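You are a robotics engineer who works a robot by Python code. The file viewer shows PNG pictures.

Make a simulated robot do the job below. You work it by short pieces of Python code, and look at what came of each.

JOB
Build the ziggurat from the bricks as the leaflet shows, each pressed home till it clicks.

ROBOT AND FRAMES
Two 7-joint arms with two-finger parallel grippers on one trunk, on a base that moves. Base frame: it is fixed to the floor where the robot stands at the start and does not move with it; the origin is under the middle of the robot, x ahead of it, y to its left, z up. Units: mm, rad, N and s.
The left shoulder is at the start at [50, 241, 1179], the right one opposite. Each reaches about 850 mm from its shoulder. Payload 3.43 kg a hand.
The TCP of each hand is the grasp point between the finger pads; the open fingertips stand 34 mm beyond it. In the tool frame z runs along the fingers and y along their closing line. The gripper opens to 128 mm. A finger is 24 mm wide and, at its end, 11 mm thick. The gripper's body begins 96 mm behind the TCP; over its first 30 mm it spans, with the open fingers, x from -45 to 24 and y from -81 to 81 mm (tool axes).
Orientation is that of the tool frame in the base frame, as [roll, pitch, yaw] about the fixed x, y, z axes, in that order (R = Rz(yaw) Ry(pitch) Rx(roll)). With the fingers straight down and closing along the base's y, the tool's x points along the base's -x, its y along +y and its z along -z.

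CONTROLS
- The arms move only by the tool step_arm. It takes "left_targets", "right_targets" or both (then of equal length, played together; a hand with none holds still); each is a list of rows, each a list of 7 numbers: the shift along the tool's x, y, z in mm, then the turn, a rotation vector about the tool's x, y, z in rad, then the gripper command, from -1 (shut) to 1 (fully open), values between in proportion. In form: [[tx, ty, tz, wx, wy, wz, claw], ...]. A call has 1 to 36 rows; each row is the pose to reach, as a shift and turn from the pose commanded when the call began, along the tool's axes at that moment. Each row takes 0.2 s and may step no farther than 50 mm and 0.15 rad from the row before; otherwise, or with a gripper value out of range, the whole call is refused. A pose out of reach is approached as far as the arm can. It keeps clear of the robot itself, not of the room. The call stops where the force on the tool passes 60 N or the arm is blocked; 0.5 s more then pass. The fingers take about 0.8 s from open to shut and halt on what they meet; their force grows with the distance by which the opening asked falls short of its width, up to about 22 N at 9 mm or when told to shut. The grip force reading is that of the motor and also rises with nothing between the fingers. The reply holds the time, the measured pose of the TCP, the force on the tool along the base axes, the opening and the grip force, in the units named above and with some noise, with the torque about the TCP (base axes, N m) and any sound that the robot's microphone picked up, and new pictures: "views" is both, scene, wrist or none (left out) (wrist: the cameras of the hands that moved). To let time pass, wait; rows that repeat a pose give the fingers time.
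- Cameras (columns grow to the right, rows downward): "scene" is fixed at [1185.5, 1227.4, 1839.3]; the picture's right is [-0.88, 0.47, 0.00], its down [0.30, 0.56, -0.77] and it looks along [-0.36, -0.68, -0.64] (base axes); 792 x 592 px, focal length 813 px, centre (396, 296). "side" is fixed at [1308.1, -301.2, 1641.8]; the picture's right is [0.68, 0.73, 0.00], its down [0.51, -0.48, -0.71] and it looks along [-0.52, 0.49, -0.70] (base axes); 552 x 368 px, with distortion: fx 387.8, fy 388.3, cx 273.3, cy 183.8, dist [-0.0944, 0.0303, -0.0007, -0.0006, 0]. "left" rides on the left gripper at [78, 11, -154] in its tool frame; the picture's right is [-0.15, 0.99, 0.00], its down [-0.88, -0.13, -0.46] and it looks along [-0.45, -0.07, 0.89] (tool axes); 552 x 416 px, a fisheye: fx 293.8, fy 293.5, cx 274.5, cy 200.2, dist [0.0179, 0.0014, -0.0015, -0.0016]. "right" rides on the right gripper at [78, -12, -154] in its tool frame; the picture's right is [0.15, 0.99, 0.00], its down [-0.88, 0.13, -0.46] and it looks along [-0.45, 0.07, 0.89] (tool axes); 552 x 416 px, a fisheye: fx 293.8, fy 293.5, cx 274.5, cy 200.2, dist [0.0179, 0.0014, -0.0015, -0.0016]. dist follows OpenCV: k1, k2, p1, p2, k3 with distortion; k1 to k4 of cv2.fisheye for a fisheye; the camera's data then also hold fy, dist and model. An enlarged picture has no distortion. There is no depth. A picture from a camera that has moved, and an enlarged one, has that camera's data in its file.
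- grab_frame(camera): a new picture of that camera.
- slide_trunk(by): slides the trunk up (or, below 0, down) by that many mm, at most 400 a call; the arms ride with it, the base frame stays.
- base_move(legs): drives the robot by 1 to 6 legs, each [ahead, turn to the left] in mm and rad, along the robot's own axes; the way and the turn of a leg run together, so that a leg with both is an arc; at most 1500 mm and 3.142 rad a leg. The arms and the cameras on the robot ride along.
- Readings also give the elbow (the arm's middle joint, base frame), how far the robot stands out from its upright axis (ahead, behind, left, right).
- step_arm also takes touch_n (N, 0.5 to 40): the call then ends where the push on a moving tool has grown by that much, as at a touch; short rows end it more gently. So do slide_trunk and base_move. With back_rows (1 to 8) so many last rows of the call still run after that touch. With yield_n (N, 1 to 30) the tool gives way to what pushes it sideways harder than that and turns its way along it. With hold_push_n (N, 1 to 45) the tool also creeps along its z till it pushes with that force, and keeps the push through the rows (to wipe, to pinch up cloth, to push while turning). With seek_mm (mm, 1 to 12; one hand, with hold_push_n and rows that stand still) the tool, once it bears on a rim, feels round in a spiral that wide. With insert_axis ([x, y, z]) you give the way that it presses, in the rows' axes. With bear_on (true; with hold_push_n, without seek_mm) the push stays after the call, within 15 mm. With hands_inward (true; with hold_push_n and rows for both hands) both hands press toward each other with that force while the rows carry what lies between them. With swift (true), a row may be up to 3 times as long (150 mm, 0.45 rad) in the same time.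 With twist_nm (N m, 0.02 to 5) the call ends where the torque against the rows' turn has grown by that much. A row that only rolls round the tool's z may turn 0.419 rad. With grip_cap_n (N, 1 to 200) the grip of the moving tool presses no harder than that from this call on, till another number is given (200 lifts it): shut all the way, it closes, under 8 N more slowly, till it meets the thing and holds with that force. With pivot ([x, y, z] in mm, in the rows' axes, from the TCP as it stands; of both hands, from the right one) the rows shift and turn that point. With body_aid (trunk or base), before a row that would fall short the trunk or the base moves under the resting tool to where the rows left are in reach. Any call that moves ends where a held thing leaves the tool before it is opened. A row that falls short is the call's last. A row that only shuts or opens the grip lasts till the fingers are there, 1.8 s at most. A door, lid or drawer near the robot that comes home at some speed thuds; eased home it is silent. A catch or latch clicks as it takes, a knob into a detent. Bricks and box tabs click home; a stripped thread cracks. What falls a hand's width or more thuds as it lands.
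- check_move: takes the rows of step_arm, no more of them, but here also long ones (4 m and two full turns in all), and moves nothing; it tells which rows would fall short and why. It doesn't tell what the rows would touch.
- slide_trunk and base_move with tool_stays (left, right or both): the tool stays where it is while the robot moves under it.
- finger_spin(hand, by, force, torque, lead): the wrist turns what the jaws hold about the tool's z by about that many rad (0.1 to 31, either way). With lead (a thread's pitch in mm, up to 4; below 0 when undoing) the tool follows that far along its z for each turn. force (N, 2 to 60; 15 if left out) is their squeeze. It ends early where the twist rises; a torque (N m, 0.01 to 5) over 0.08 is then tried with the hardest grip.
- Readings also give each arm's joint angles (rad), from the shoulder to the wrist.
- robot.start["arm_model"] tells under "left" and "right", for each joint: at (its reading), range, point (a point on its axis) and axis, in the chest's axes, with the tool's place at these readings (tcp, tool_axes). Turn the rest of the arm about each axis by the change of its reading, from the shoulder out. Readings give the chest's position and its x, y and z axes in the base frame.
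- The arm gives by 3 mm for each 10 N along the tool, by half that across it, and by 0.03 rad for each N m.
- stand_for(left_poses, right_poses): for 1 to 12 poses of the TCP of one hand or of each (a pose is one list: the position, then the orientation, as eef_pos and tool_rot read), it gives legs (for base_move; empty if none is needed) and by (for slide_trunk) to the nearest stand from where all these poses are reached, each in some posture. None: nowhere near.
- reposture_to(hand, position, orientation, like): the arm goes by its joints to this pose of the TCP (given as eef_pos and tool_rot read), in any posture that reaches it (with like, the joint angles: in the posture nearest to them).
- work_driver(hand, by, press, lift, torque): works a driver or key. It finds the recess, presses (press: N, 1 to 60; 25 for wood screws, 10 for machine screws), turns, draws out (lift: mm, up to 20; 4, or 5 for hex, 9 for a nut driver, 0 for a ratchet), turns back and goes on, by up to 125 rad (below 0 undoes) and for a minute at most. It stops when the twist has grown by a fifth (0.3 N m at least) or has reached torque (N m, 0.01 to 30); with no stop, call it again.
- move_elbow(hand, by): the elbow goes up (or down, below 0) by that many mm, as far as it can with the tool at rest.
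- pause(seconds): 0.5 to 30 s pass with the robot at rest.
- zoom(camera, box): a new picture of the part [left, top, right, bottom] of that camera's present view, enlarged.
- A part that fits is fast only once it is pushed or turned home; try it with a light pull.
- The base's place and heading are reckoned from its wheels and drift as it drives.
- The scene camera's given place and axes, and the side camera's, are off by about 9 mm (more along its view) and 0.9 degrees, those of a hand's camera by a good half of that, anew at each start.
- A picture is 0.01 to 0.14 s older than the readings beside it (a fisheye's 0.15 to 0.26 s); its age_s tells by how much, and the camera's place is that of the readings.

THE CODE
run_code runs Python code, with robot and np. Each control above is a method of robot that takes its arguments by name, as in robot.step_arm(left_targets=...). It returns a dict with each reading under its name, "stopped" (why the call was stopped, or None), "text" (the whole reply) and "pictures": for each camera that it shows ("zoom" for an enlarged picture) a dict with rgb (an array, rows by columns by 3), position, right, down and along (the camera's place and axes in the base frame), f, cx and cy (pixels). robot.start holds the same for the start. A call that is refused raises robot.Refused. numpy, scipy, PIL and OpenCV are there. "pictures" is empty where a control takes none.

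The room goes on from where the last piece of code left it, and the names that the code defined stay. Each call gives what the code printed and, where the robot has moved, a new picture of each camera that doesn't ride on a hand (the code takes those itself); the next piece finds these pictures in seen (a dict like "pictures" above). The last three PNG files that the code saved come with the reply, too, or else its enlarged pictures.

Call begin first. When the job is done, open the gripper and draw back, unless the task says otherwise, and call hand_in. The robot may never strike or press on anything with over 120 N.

Request:
begin()

```text
The code runs in /workdir/runs/start0.
t: 0.0
left_eef_pos: [361.7, 252.7, 1098.8]
left_tool_rot: [3.141, -0.001, -3.141]
left_force: [-0.3, 0.1, -0.9]
left_torque: [0.0, 0.0, 0.0]
left_gripper_width: 128.1
left_gripper_force: 0.1
left_joint angles: [-0.422, 2.292, 0.728, 2.061, 2.224, -1.417, 0.848]
left_elbow: [154.6, 465.6, 1365.3]
right_eef_pos: [497.6, -101.6, 1065.0]
right_tool_rot: [3.141, 0.001, 3.141]
right_force: [0.1, -0.5, 1.0]
right_torque: [0.0, -0.01, 0.02]
right_gripper_width: 128.0
right_gripper_force: 0.1
right_joint angles: [1.628, 0.386, -1.262, 1.442, -1.559, 1.904, -2.075]
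right_elbow: [343.1, -341.6, 1202.0]
trunk travel left (down, up): [-350.0, 51.0]
robot x, y, heading: [-0.6, 1.1, 0.002]
stands out: [544.0, 280.0, 539.0, 410.0]
chest position: [0.2, -0.7, 1178.8]
chest axes: [[1.0, 0.0, 0.0], [0.0, 1.0, 0.0], [0.0, 0.0, 1.0]]
at 0 s; pictures: scene, side
```

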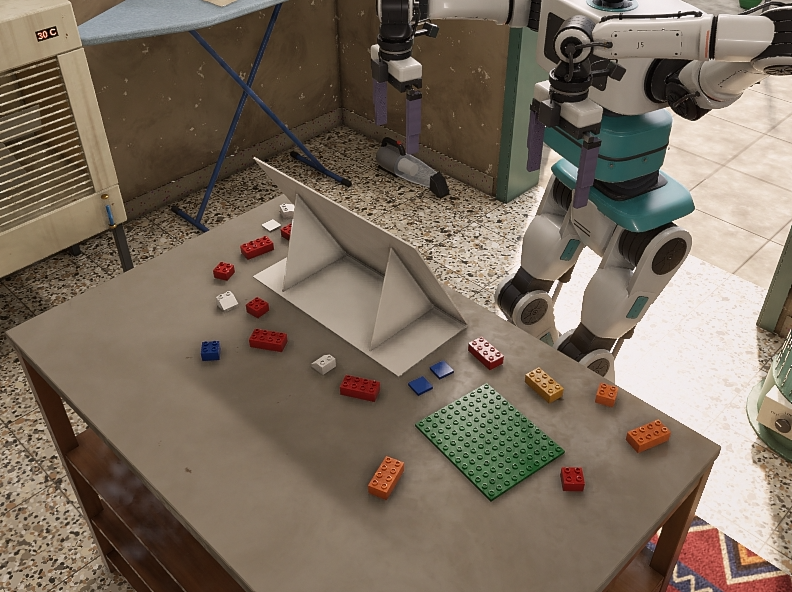

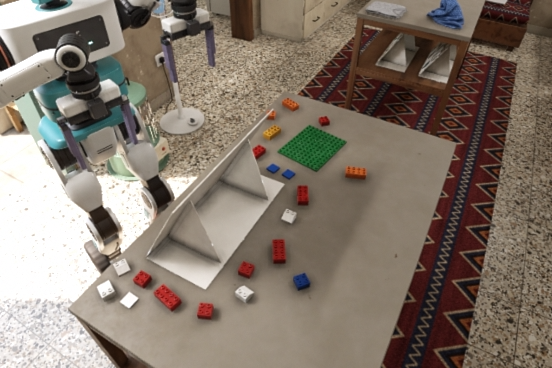

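```python
import json, os
from PIL import Image
print(robot.start.keys())
for k,v in robot.start.items():
    if k not in('pictures','text'): print(k,v)
def save(p,name,s=1):
    im=Image.fromarray(np.asarray(p['rgb']).astype('uint8'))
    if s!=1: im=im.resize((int(im.width*s),int(im.height*s)),Image.LANCZOS)
    im.save(name)
L=robot.grab_frame(camera='left'); R=robot.grab_frame(camera='right')
print(L['text']); 
print({k:v for k,v in L['pictures']['left'].items() if k!='rgb'})
save(L['pictures']['left'],'l.png',2); save(R['pictures']['right'],'r.png',2)
```

```text
dict_keys(['stopped', 'text', 't', 'left_eef_pos', 'left_tool_rot', 'left_force', 'left_torque', 'left_gripper_width', 'left_gripper_force', 'left_joint angles', 'left_elbow', 'right_eef_pos', 'right_tool_rot', 'right_force', 'right_torque', 'right_gripper_width', 'right_gripper_force', 'right_joint angles', 'right_elbow', 'trunk travel left (down, up)', 'robot x, y, heading', 'stands out', 'chest position', 'chest axes', 'pictures', 'arm_model'])
stopped None
t 0.0
left_eef_pos [361.7, 252.7, 1098.8]
left_tool_rot [3.141, -0.001, -3.141]
left_force [-0.3, 0.1, -0.9]
left_torque [0.0, 0.0, 0.0]
left_gripper_width 128.1
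left_gripper_force 0.1
left_joint angles [-0.422, 2.292, 0.728, 2.061, 2.224, -1.417, 0.848]
left_elbow [154.6, 465.6, 1365.3]
right_eef_pos [497.6, -101.6, 1065.0]
right_tool_rot [3.141, 0.001, 3.141]
right_force [0.1, -0.5, 1.0]
right_torque [0.0, -0.01, 0.02]
right_gripper_width 128.0
right_gripper_force 0.1
right_joint angles [1.628, 0.386, -1.262, 1.442, -1.559, 1.904, -2.075]
right_elbow [343.1, -341.6, 1202.0]
trunk travel left (down, up) [-350.0, 51.0]
robot x, y, heading [-0.6, 1.1, 0.002]
stands out [544.0, 280.0, 539.0, 410.0]
chest position [0.2, -0.7, 1178.8]
chest axes [[1.0, 0.0, 0.0], [0.0, 1.0, 0.0], [0.0, 0.0, 1.0]]
arm_model {'left': {'at': [-0.42289, 2.29179, 0.7271, 2.06088, 2.22407, -1.41791, 0.84788], 'range': [[-1.15192, 2.96706], [-0.40143, 2.56563], [-2.56563, 2.56563], [0.03491, 2.51327], [-2.86234, 2.86234], [-2.00713, 2.00713], [-3.00197, 3.00197]], 'point': [[50.0, 176.8, 0.0], [50.0, 241.2, 0.0], [75.2, 311.0, 56.0], [151.7, 465.2, 189.6], [227.7, 403.3, 187.0], [361.2, 252.2, 156.0], [361.2, 252.2, 101.0]], 'axis': [[0.0, -1.0, 0.0], [0.9119, 0.0, -0.4104], [-0.2709, -0.7512, -0.6019], [0.3758, 0.4932, -0.7846], [-0.6545, 0.7406, 0.1521], [-0.7494, -0.6621, -0.0005], [-0.0005, -0.0001, 1.0]], 'slides': [False, False, False, False, False, False, False], 'tcp': [361.3, 252.2, -80.0], 'tool_axes': [[-1.0, -0.0007, -0.0005], [-0.0007, 1.0, 0.0001], [0.0005, 0.0001, -1.0]]}, 'right': {'at': [1.62804, 0.38502, -1.26257, 1.44199, -1.5591, 1.90433, -2.07432], 'range': [[-1.15192, 2.96706], [-0.40143, 2.56563], [-2.56563, 2.56563], [0.03491, 2.51327], [-2.86234, 2.86234], [-2.00713, 2.00713], [-3.00197, 3.00197]], 'point': [[50.0, -176.7, 0.0], [50.0, -241.1, 0.0], [136.0, -276.1, 4.9], [343.6, -339.9, 22.9], [404.9, -270.2, 54.5], [497.9, -101.4,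 121.4], [497.9, -101.4, 66.4]], 'axis': [[0.0, -1.0, 0.0], [0.0572, 0.0, -0.9984], [0.9253, -0.3756, 0.053], [-0.1682, -0.2812, 0.9448], [0.4559, 0.8276, 0.3275], [-0.8759, 0.4825, 0.0], [0.0, 0.0001, -1.0]], 'slides': [False, False, False, False, False, False, False], 'tcp': [497.9, -101.3, -114.6], 'tool_axes': [[-1.0, 0.0, 0.0], [0.0, 1.0, 0.0001], [0.0, 0.0001, -1.0]]}}
taken
{'position': array([ 284.2,  264.1, 1252.2]), 'right': array([1.455e-01, 9.893e-01, 4.000e-04]), 'down': array([ 0.8809, -0.1298,  0.4551]), 'along': array([ 0.4503, -0.0659, -0.8904]), 'f': 293.8, 'cx': 274.5, 'cy': 200.2, 'fy': 293.5, 'dist': array([ 0.0179,  0.0014, -0.0015, -0.0016]), 'model': 'fisheye', 'age_s': 0.168}
at 0 s; pictures: l.png, r.png
```

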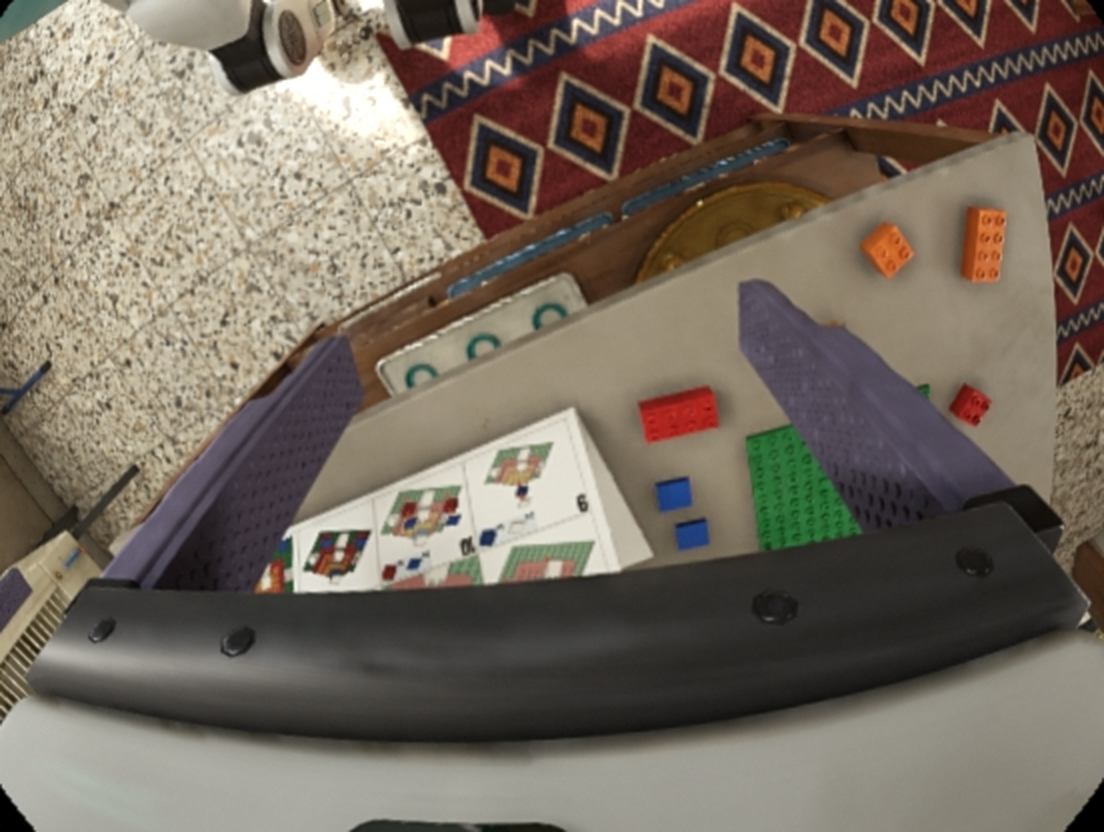

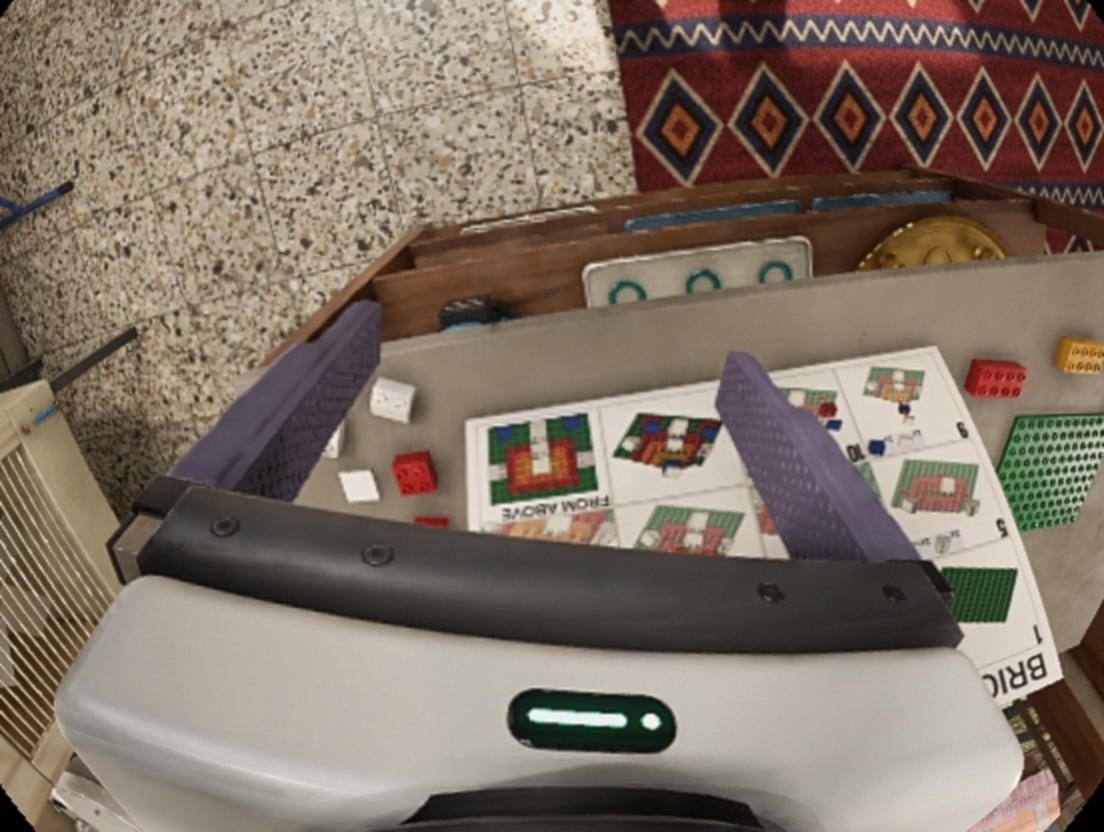

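```python
import cv2, time
from scipy.spatial.transform import Rotation as Rot
def RM(rpy): return Rot.from_euler('xyz',rpy).as_matrix()
def ray(p,uv):
    uv=np.asarray(uv,float).reshape(-1,2)
    K=np.array([[p['f'],0,p['cx']],[0,p.get('fy',p['f']),p['cy']],[0,0,1.]])
    if p.get('model')=='fisheye':
        n=cv2.fisheye.undistortPoints(uv.reshape(-1,1,2),K,np.array(p['dist'],float)).reshape(-1,2)
    elif 'dist' in p and p['dist'] is not None:
        n=cv2.undistortPoints(uv.reshape(-1,1,2),K,np.array(p['dist'],float)).reshape(-1,2)
    else:
        n=(uv-[p['cx'],p['cy']])/[K[0,0],K[1,1]]
    d=n[:,:1]*np.array(p['right'])+n[:,1:]*np.array(p['down'])+np.array(p['along'])
    return d/np.linalg.norm(d,axis=1,keepdims=True)
def proj(p,X):
    X=np.asarray(X,float).reshape(-1,3)-np.array(p['position'])
    c=np.stack([X@np.array(p['right']),X@np.array(p['down']),X@np.array(p['along'])],1)
    K=np.array([[p['f'],0,p['cx']],[0,p.get('fy',p['f']),p['cy']],[0,0,1.]])
    if p.get('model')=='fisheye':
        r=np.hypot(c[:,0],c[:,1]); th=np.arctan2(r,c[:,2]); k=p['dist']
        td=th*(1+k[0]*th**2+k[1]*th**4+k[2]*th**6+k[3]*th**8)
        s=td/np.maximum(r,1e-9)
        return np.stack([c[:,0]*s*K[0,0]+K[0,2],c[:,1]*s*K[1,1]+K[1,2]],1)
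    elif 'dist' in p and p['dist'] is not None:
        return cv2.projectPoints(c.reshape(-1,1,3),np.zeros(3),np.zeros(3),K,np.array(p['dist'],float))[0].reshape(-1,2)
    return np.stack([c[:,0]/c[:,2]*K[0,0]+K[0,2],c[:,1]/c[:,2]*K[1,1]+K[1,2]],1)
def onz(p,uv,z):
    d=ray(p,uv); o=np.array(p['position'],float)
    return o+d*((z-o[2])/d[:,2:3])
def tri(obs):
    A=np.zeros((3,3));b=np.zeros(3)
    for p,uv in obs:
        d=ray(p,uv)[0];M=np.eye(3)-np.outer(d,d);A+=M;b+=M@np.array(p['position'])
    X=np.linalg.solve(A,b)
    return X,[np.linalg.norm(np.cross(X-np.array(p['position']),ray(p,uv)[0])) for p,uv in obs]
np.set_printoptions(precision=2,suppress=True,linewidth=150)
S=robot.start['pictures']['scene'];D=robot.start['pictures']['side']
print({k:v for k,v in D.items() if k!='rgb'})
l0=L['pictures']['left'];r0=R['pictures']['right']
print('plate corner',tri([(S,(416,424)),(D,(313,170))]))
print('plate corner',tri([(S,(490,500)),(D,(347,142))]))
print('plate corner',tri([(S,(565,452)),(D,(310,125))]))
print('plate corner',tri([(S,(487,383)),(D,(278,152)),(l0,(373,217))]))
print('blue tile',tri([(S,(441,369)),(D,(272,168)),(l0,(337,247))]))
print('table corner',tri([(S,(720,448)),(D,(282,92)),(l0,(516,67))]))
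print('easel top',tri([(S,(254,158)),(D,(152,230))]))
print('easel front left',tri([(S,(467,325)),(l0,(287,204)),(r0,(467,173))]))
print('easel back l',tri([(S,(399,375)),(D,(285,183)),(l0,(327,277))]))
print('easel back r',tri([(S,(252,277)),(D,(206,288))]))
z=robot.zoom(camera='scene',box=[180,140,500,420]); save(z['pictures']['zoom'],'z1.png')
z=robot.zoom(camera='scene',box=[360,300,700,520]); save(z['pictures']['zoom'],'z2.png')
z=robot.zoom(camera='side',box=[60,80,400,340]); save(z['pictures']['zoom'],'z3.png')
print(z['pictures']['zoom']['rgb'].shape)
```

```text
{'position': array([1308.1, -301.2, 1641.8]), 'right': array([0.68, 0.73, 0.  ]), 'down': array([ 0.51, -0.48, -0.71]), 'along': array([-0.52,  0.49, -0.7 ]), 'f': 387.8, 'cx': 273.3, 'cy': 183.8, 'fy': 388.3, 'dist': array([-0.09,  0.03, -0.  , -0.  ,  0.  ]), 'model': 'radial', 'age_s': 0.095}
plate corner (array([723.53, 423.68, 794.15]), [np.float64(0.7756481689807327), np.float64(0.7756481689807231)])
plate corner (array([703.66, 616.79, 797.02]), [np.float64(5.333389063551258), np.float64(5.333389063551218)])
plate corner (array([545.62, 595.61, 797.62]), [np.float64(6.4290087191467995), np.float64(6.429008719146725)])
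plate corner (array([574.6 , 405.11, 797.63]), [np.float64(7.828116198082554), np.float64(7.846526653799017), np.float64(1.579366870673852)])
blue tile (array([626.83, 333.76, 800.14]), [np.float64(4.828273948643013), np.float64(4.558237738667473), np.float64(3.2917855832347556)])
table corner (array([303.72, 701.93, 791.82]), [np.float64(0.5265148044592981), np.float64(12.266175781480744), np.float64(12.132441547702093)])
easel top (array([ 779.2 , -146.32, 1029.3 ]), [np.float64(4.468487554964207), np.float64(4.4684875549639465)])
easel front left (array([522.98, 251.02, 799.88]), [np.float64(6.611054922778986), np.float64(0.4456420269211967), np.float64(6.334748637814667)])
easel back l (array([702.99, 313.04, 800.49]), [np.float64(6.156618311339749), np.float64(5.451707955871053), np.float64(1.9377979628124486)])
easel back r (array([832.94, -84.79, 796.19]), [np.float64(3.0089147841658774), np.float64(3.008914784165748)])
(372, 552, 3)
at 0 s; pictures: z1.png, z2.png, z3.png
```

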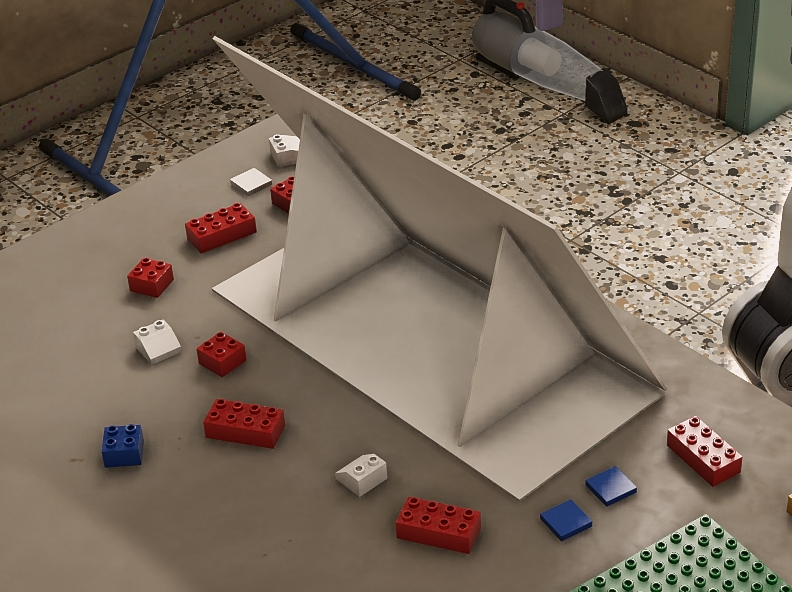

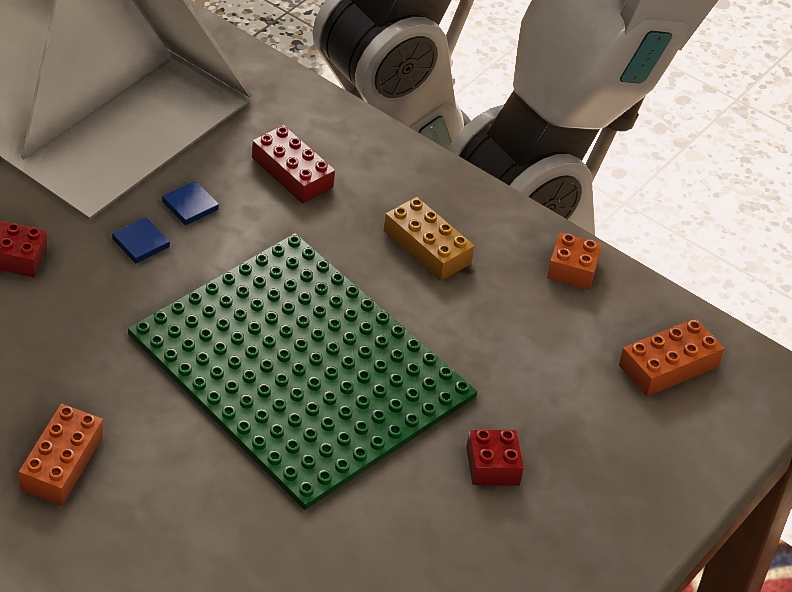

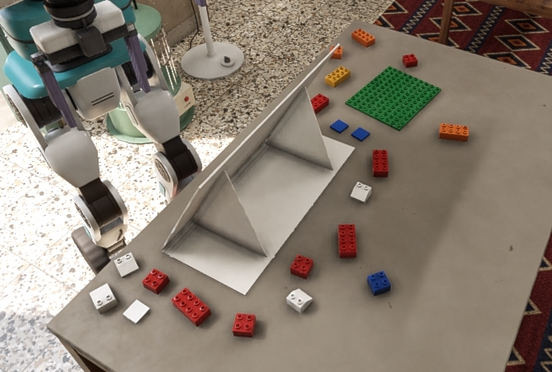

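```python
st=dict(robot.start)
GR={'left':1.0,'right':1.0}
def upd(r):
    global st
    st.update({k:v for k,v in r.items() if k!='pictures'}); return r
def pose(h): return np.array(st[h+'_eef_pos'],float),RM(st[h+'_tool_rot'])
def rows_to(h,pos,Rm=None,grip=None,step=35,astep=0.12,hold=0,frm=None):
    p0,R0=frm if frm is not None else pose(h)
    if Rm is None: Rm=R0
    if grip is None: grip=GR[h]
    d=R0.T@(np.array(pos,float)-p0); w=Rot.from_matrix(R0.T@Rm).as_rotvec()
    n=int(max(1,np.ceil(np.linalg.norm(d)/step),np.ceil(np.linalg.norm(w)/astep)))
    rows=[[*map(float,d*i/n),*map(float,w*i/n),float(grip)] for i in range(1,n+1)]
    return rows+[rows[-1]]*hold
def brief(h,r=None):
    r=r or st
    print(h,'t',r['t'],'pos',r[h+'_eef_pos'],'rot',r[h+'_tool_rot'],'F',r[h+'_force'],'w',r[h+'_gripper_width'],'gf',r[h+'_gripper_force'],'stopped:',r['stopped'])
def go(h,pos,Rm=None,grip=None,step=35,astep=0.12,hold=0,v=True,**kw):
    while True:
        rows=rows_to(h,pos,Rm,grip,step,astep,hold)
        r=upd(robot.step_arm(**{h+'_targets':rows[:36]},**kw))
        if grip is not None: GR[h]=grip
        if len(rows)<=36 or r['stopped']: break
    if v or r['stopped']: brief(h,r)
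    return r
def chk(h,pos,Rm=None):
    rows=rows_to(h,pos,Rm,step=45,astep=0.14)
    r=robot.check_move(**{h+'_targets':rows[:36]}); print(r['text']); return r
def frame(z,x):
    z=np.array(z,float);z/=np.linalg.norm(z);x=np.array(x,float);x-=z*(x@z);x/=np.linalg.norm(x)
    return np.stack([x,np.cross(z,x),z],1)
def grab(c):
    return robot.grab_frame(camera=c)['pictures'][c]
def zoom(c,box):
    return robot.zoom(camera=c,box=[float(b) for b in box])['pictures']['zoom']
Rl=frame([0.82,0.27,-0.5],[0,0,-1])
chk('right',[520,30,1075],Rl)
```

```text
every row is in reach
at 0 s; pictures: scene, side
```

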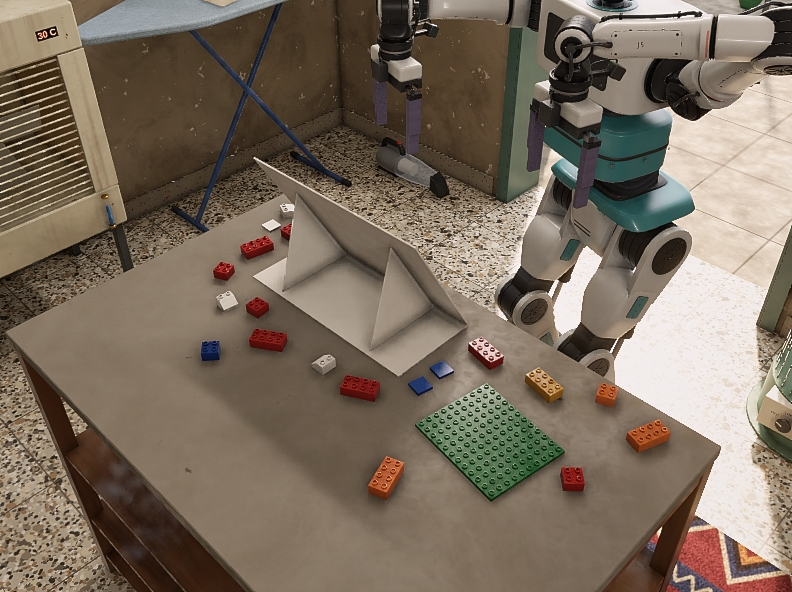

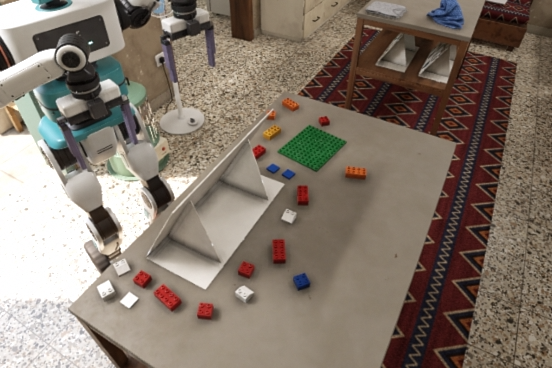

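```python
go('right',[520,30,1075],Rl,hold=2)
r1=grab('right')
Image.fromarray(r1['rgb'][::-1,::-1]).resize((1104,832),Image.LANCZOS).save('r.png')
```

```text
right t 2.5 pos [520.2, 30.5, 1074.4] rot [-3.136, 1.047, -2.817] F [-0.3, -1.0, -0.7] w 128.0 gf 0.0 stopped: None
at 3 s; pictures: scene, side, r.png
```

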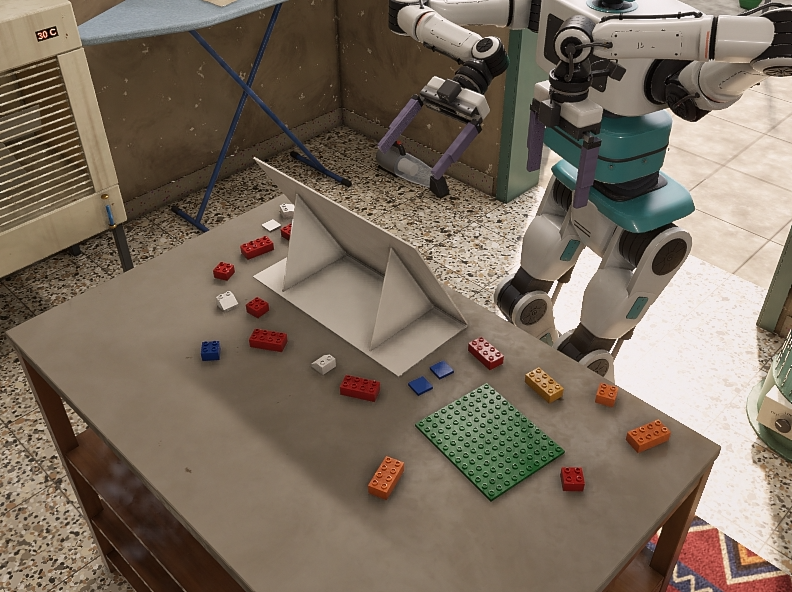

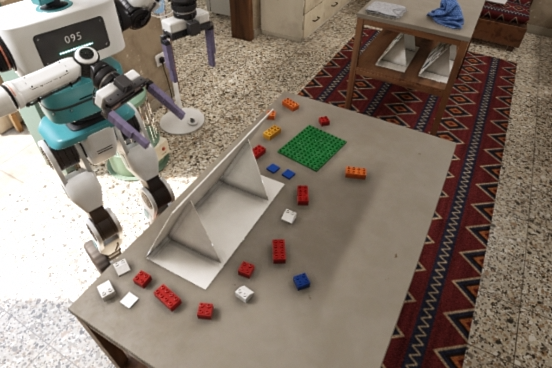

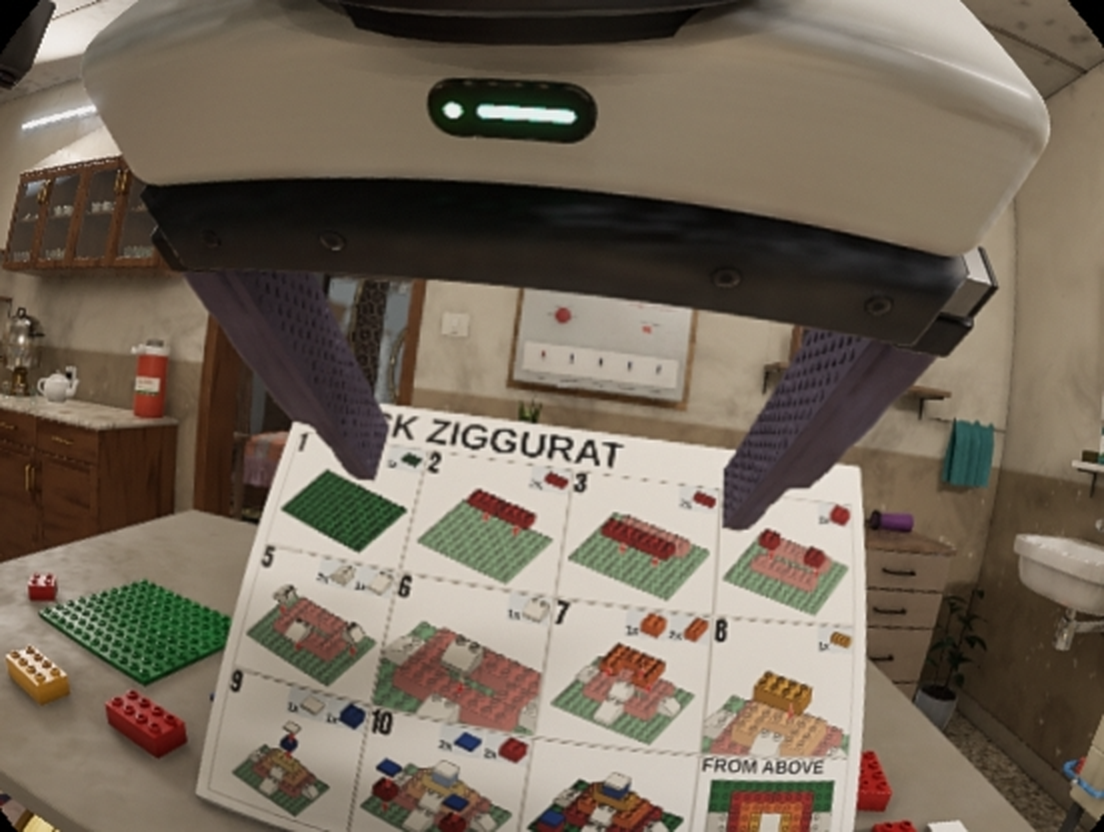

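```python
def zf(c,box2,name,s=1.5):
    # box in the flipped 2x picture
    l,t,r,b=box2
    z=zoom(c,[552-r/2,416-b/2,552-l/2,416-t/2])
    im=Image.fromarray(z['rgb'][::-1,::-1]); im=im.resize((int(im.width*s),int(im.height*s)),Image.LANCZOS); im.save(name); return z
zf('right',[400,440,600,590],'a.png',2);zf('right',[545,460,745,610],'b.png',2);zf('right',[690,470,890,620],'c.png',2)
```

```text
at 3 s; pictures: a.png, b.png, c.png
```

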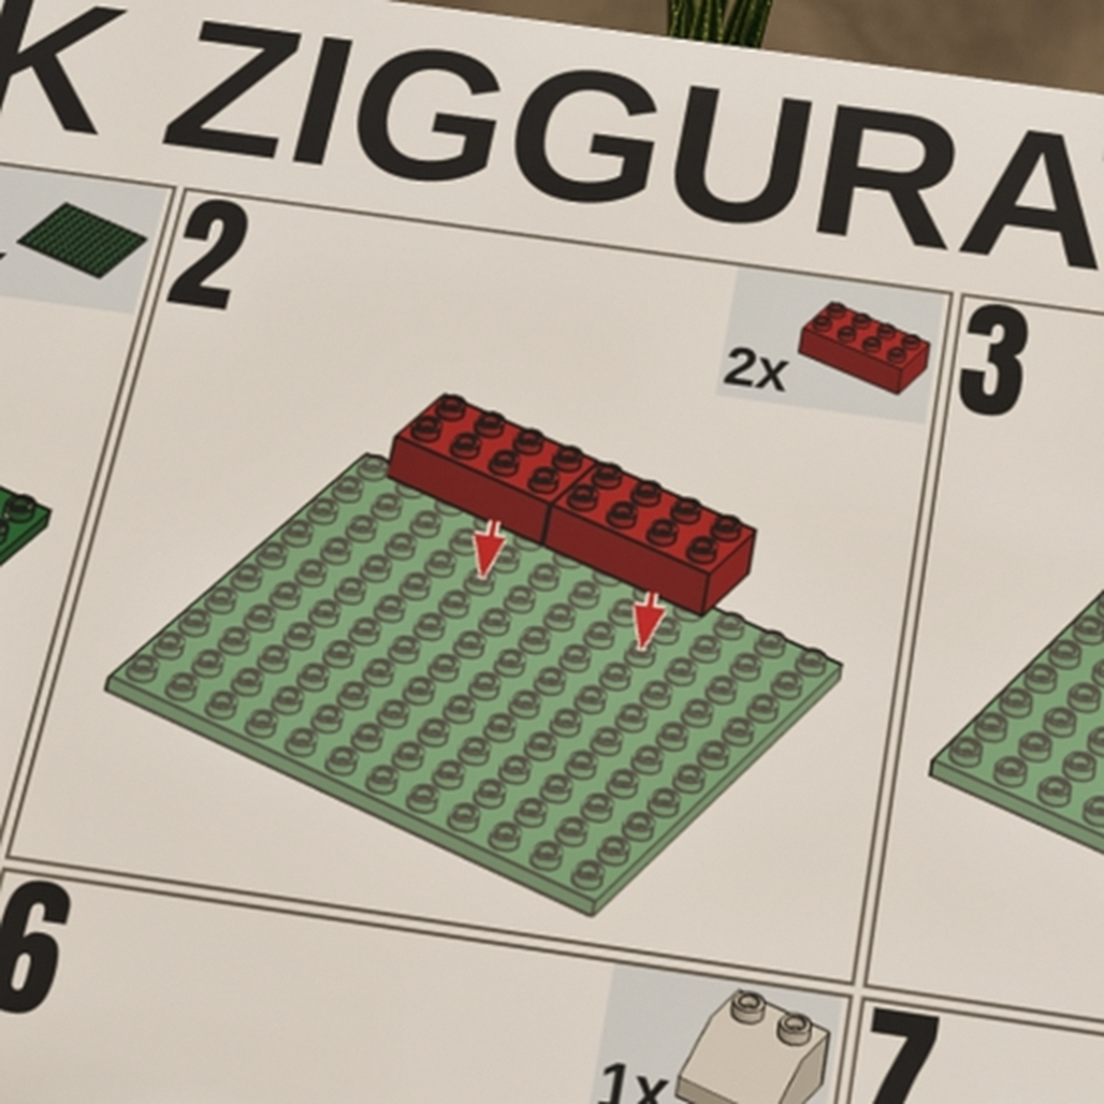

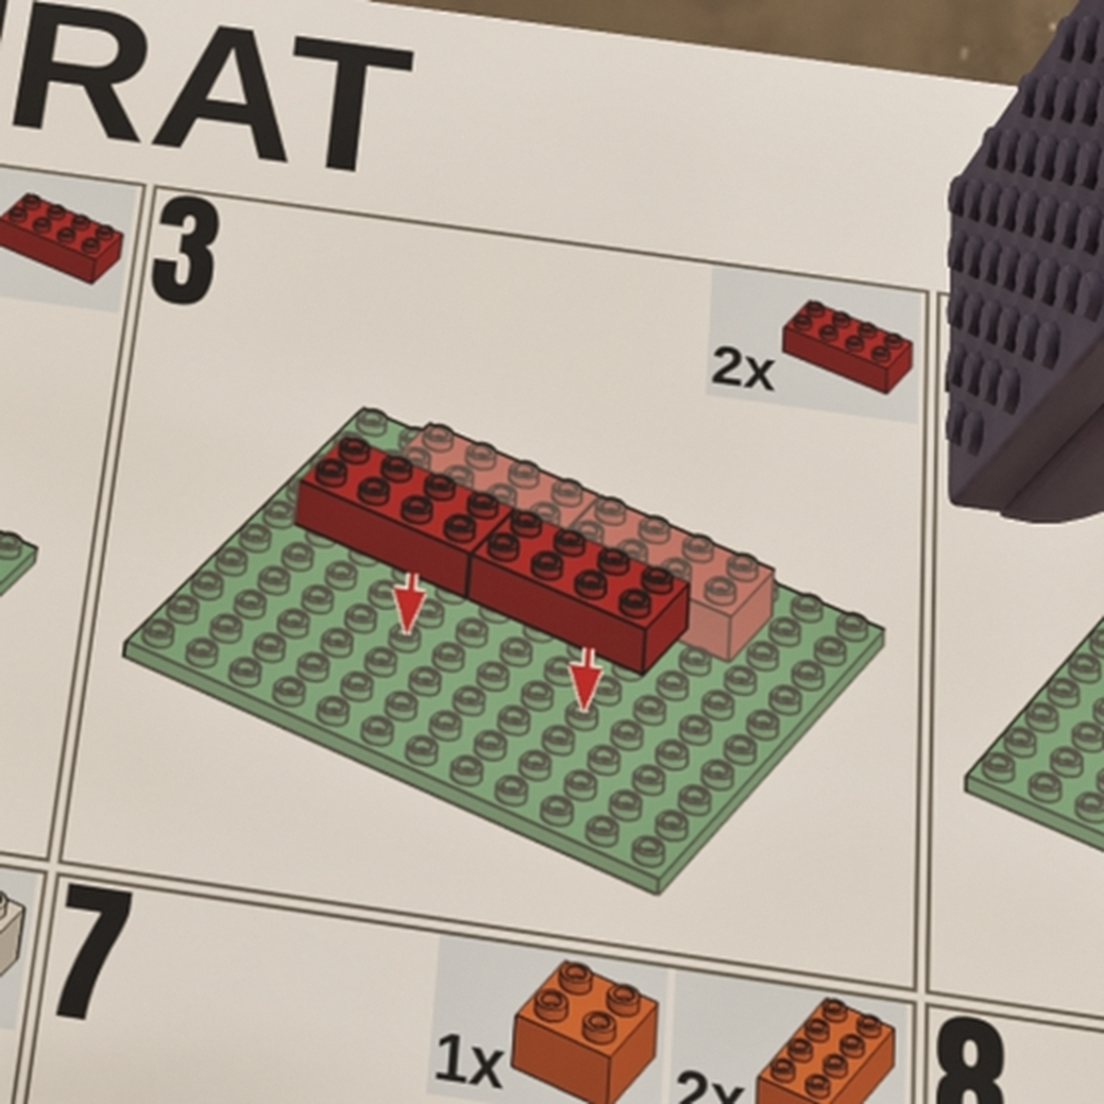

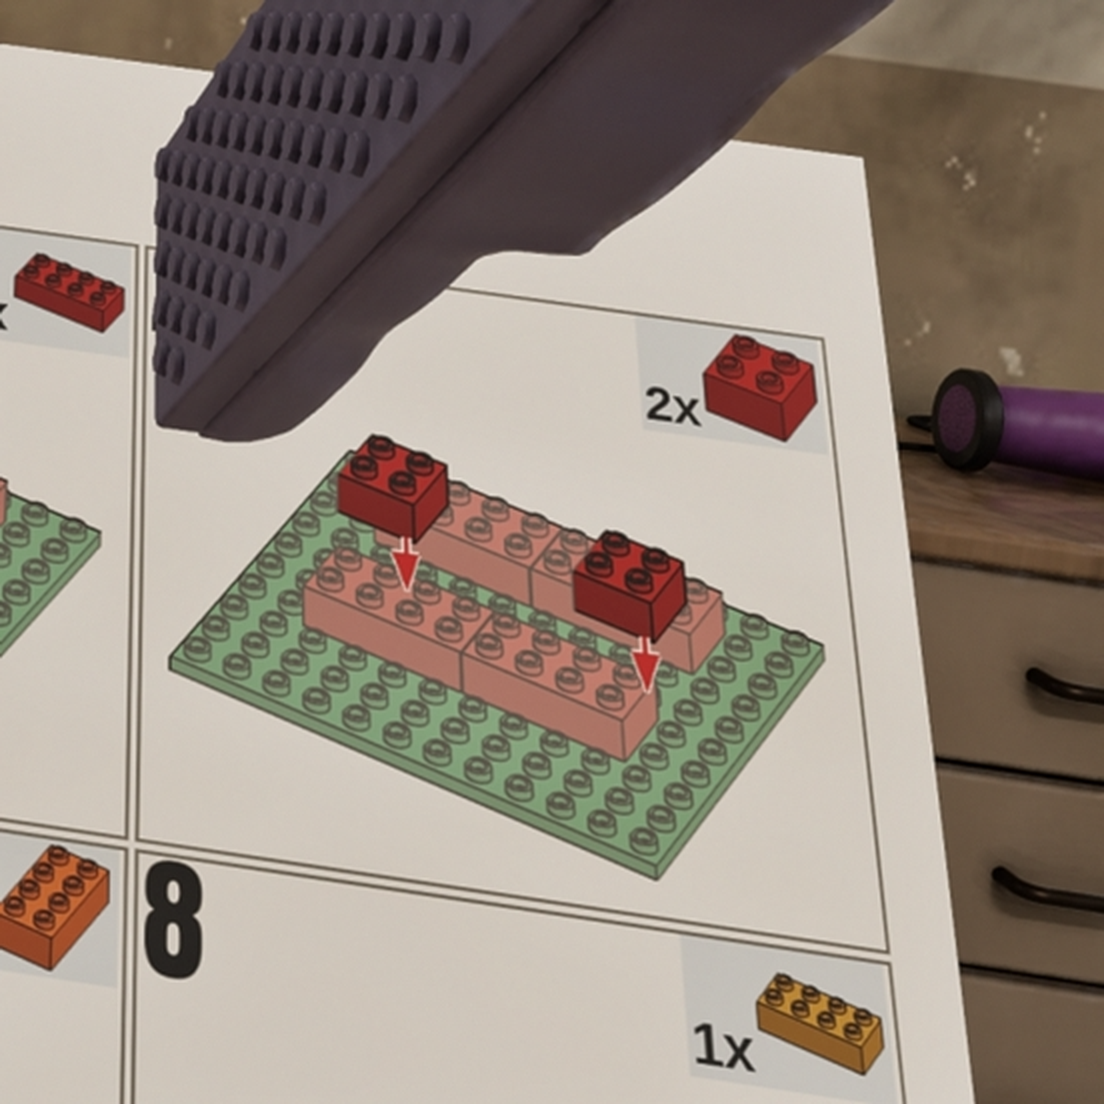

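```python
zf('right',[232,540,402,700],'a.png',2);zf('right',[375,570,555,740],'b.png',2);zf('right',[540,595,715,765],'c.png',2)
```

```text
at 3 s; pictures: a.png, b.png, c.png
```

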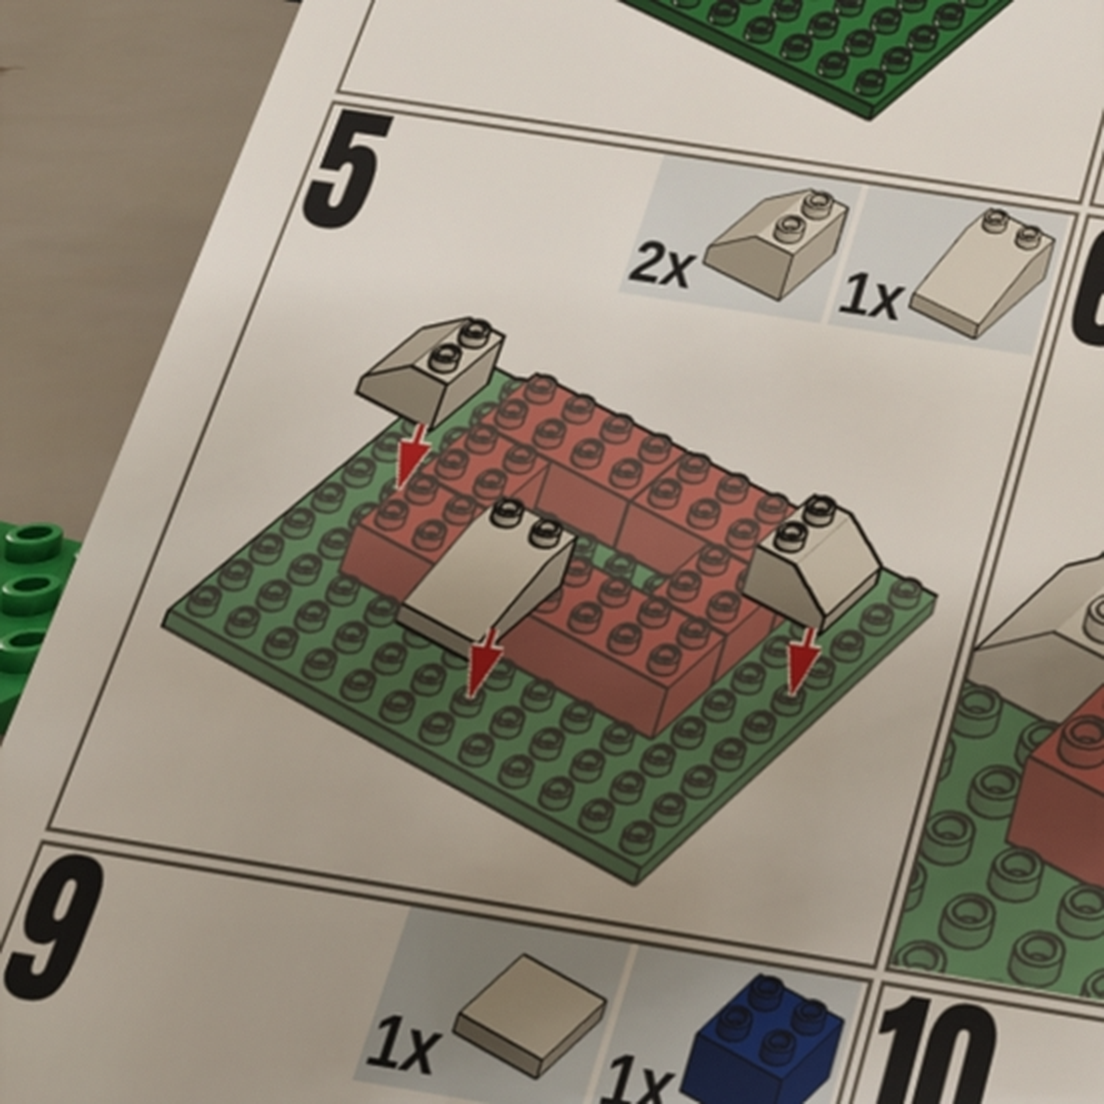

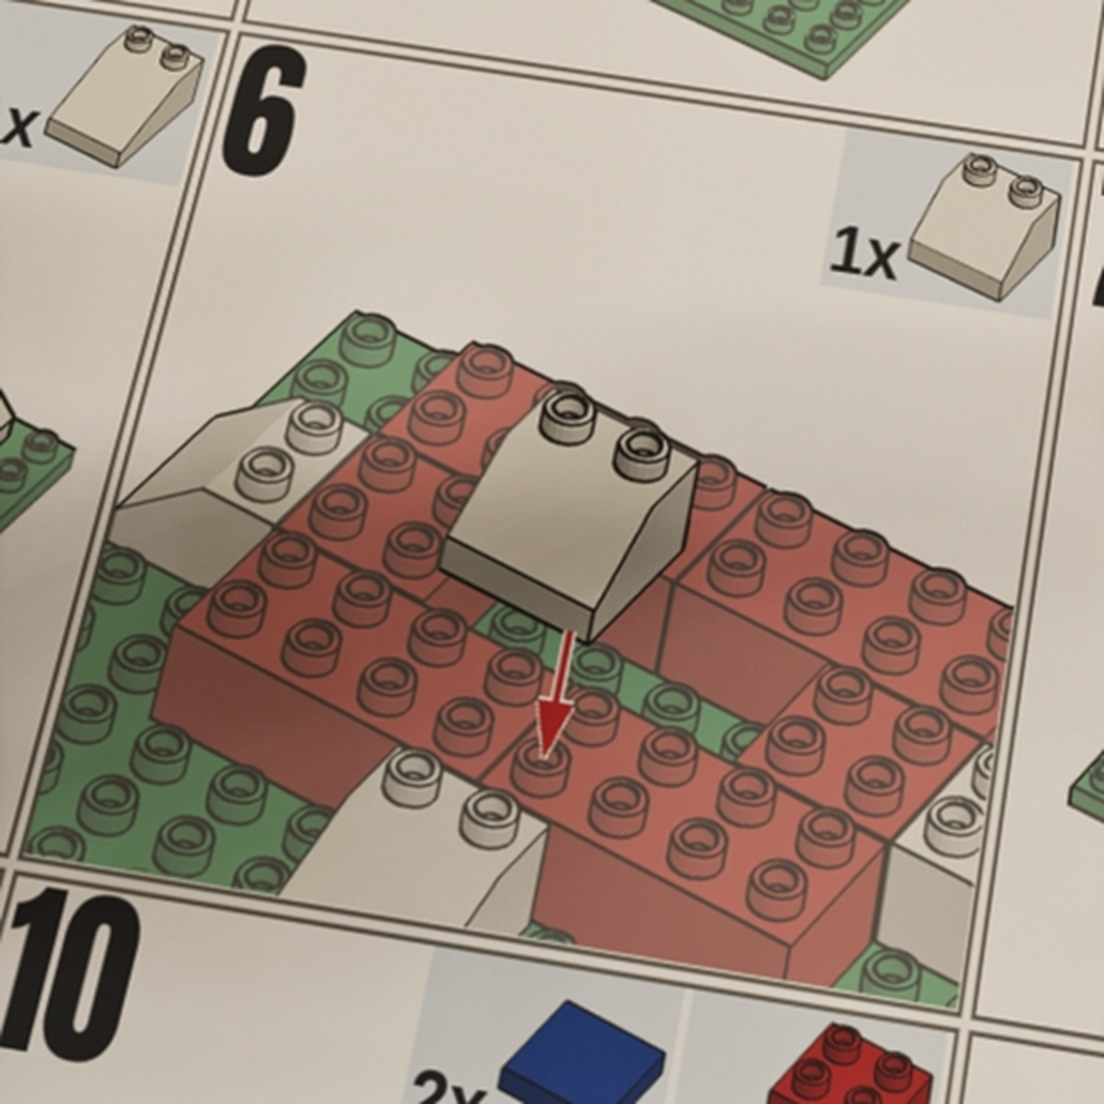

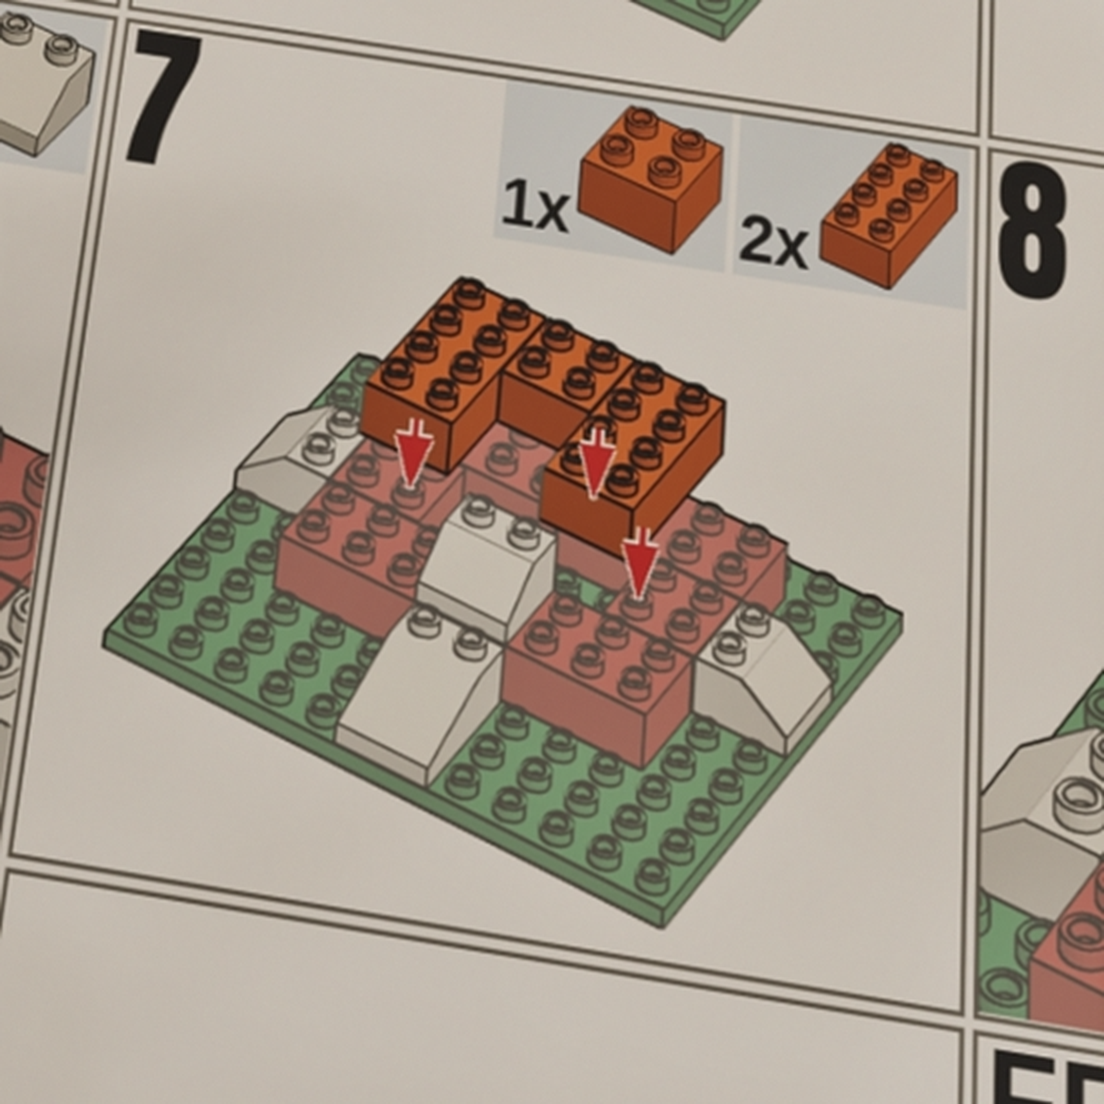

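```python
zf('right',[690,605,870,775],'a.png',2)
Rl2=frame([0.66,0.22,-0.72],[0,0,-1])
go('right',[515,30,1030],Rl2,hold=2)
r2=grab('right')
Image.fromarray(r2['rgb'][::-1,::-1]).resize((1104,832),Image.LANCZOS).save('r.png')
```

```text
right t 3.6 pos [514.8, 29.6, 1028.7] rot [3.137, 0.766, -2.825] F [-0.3, -0.1, -0.3] w 128.0 gf 0.1 stopped: None
at 4 s; pictures: scene, side, a.png, r.png
```

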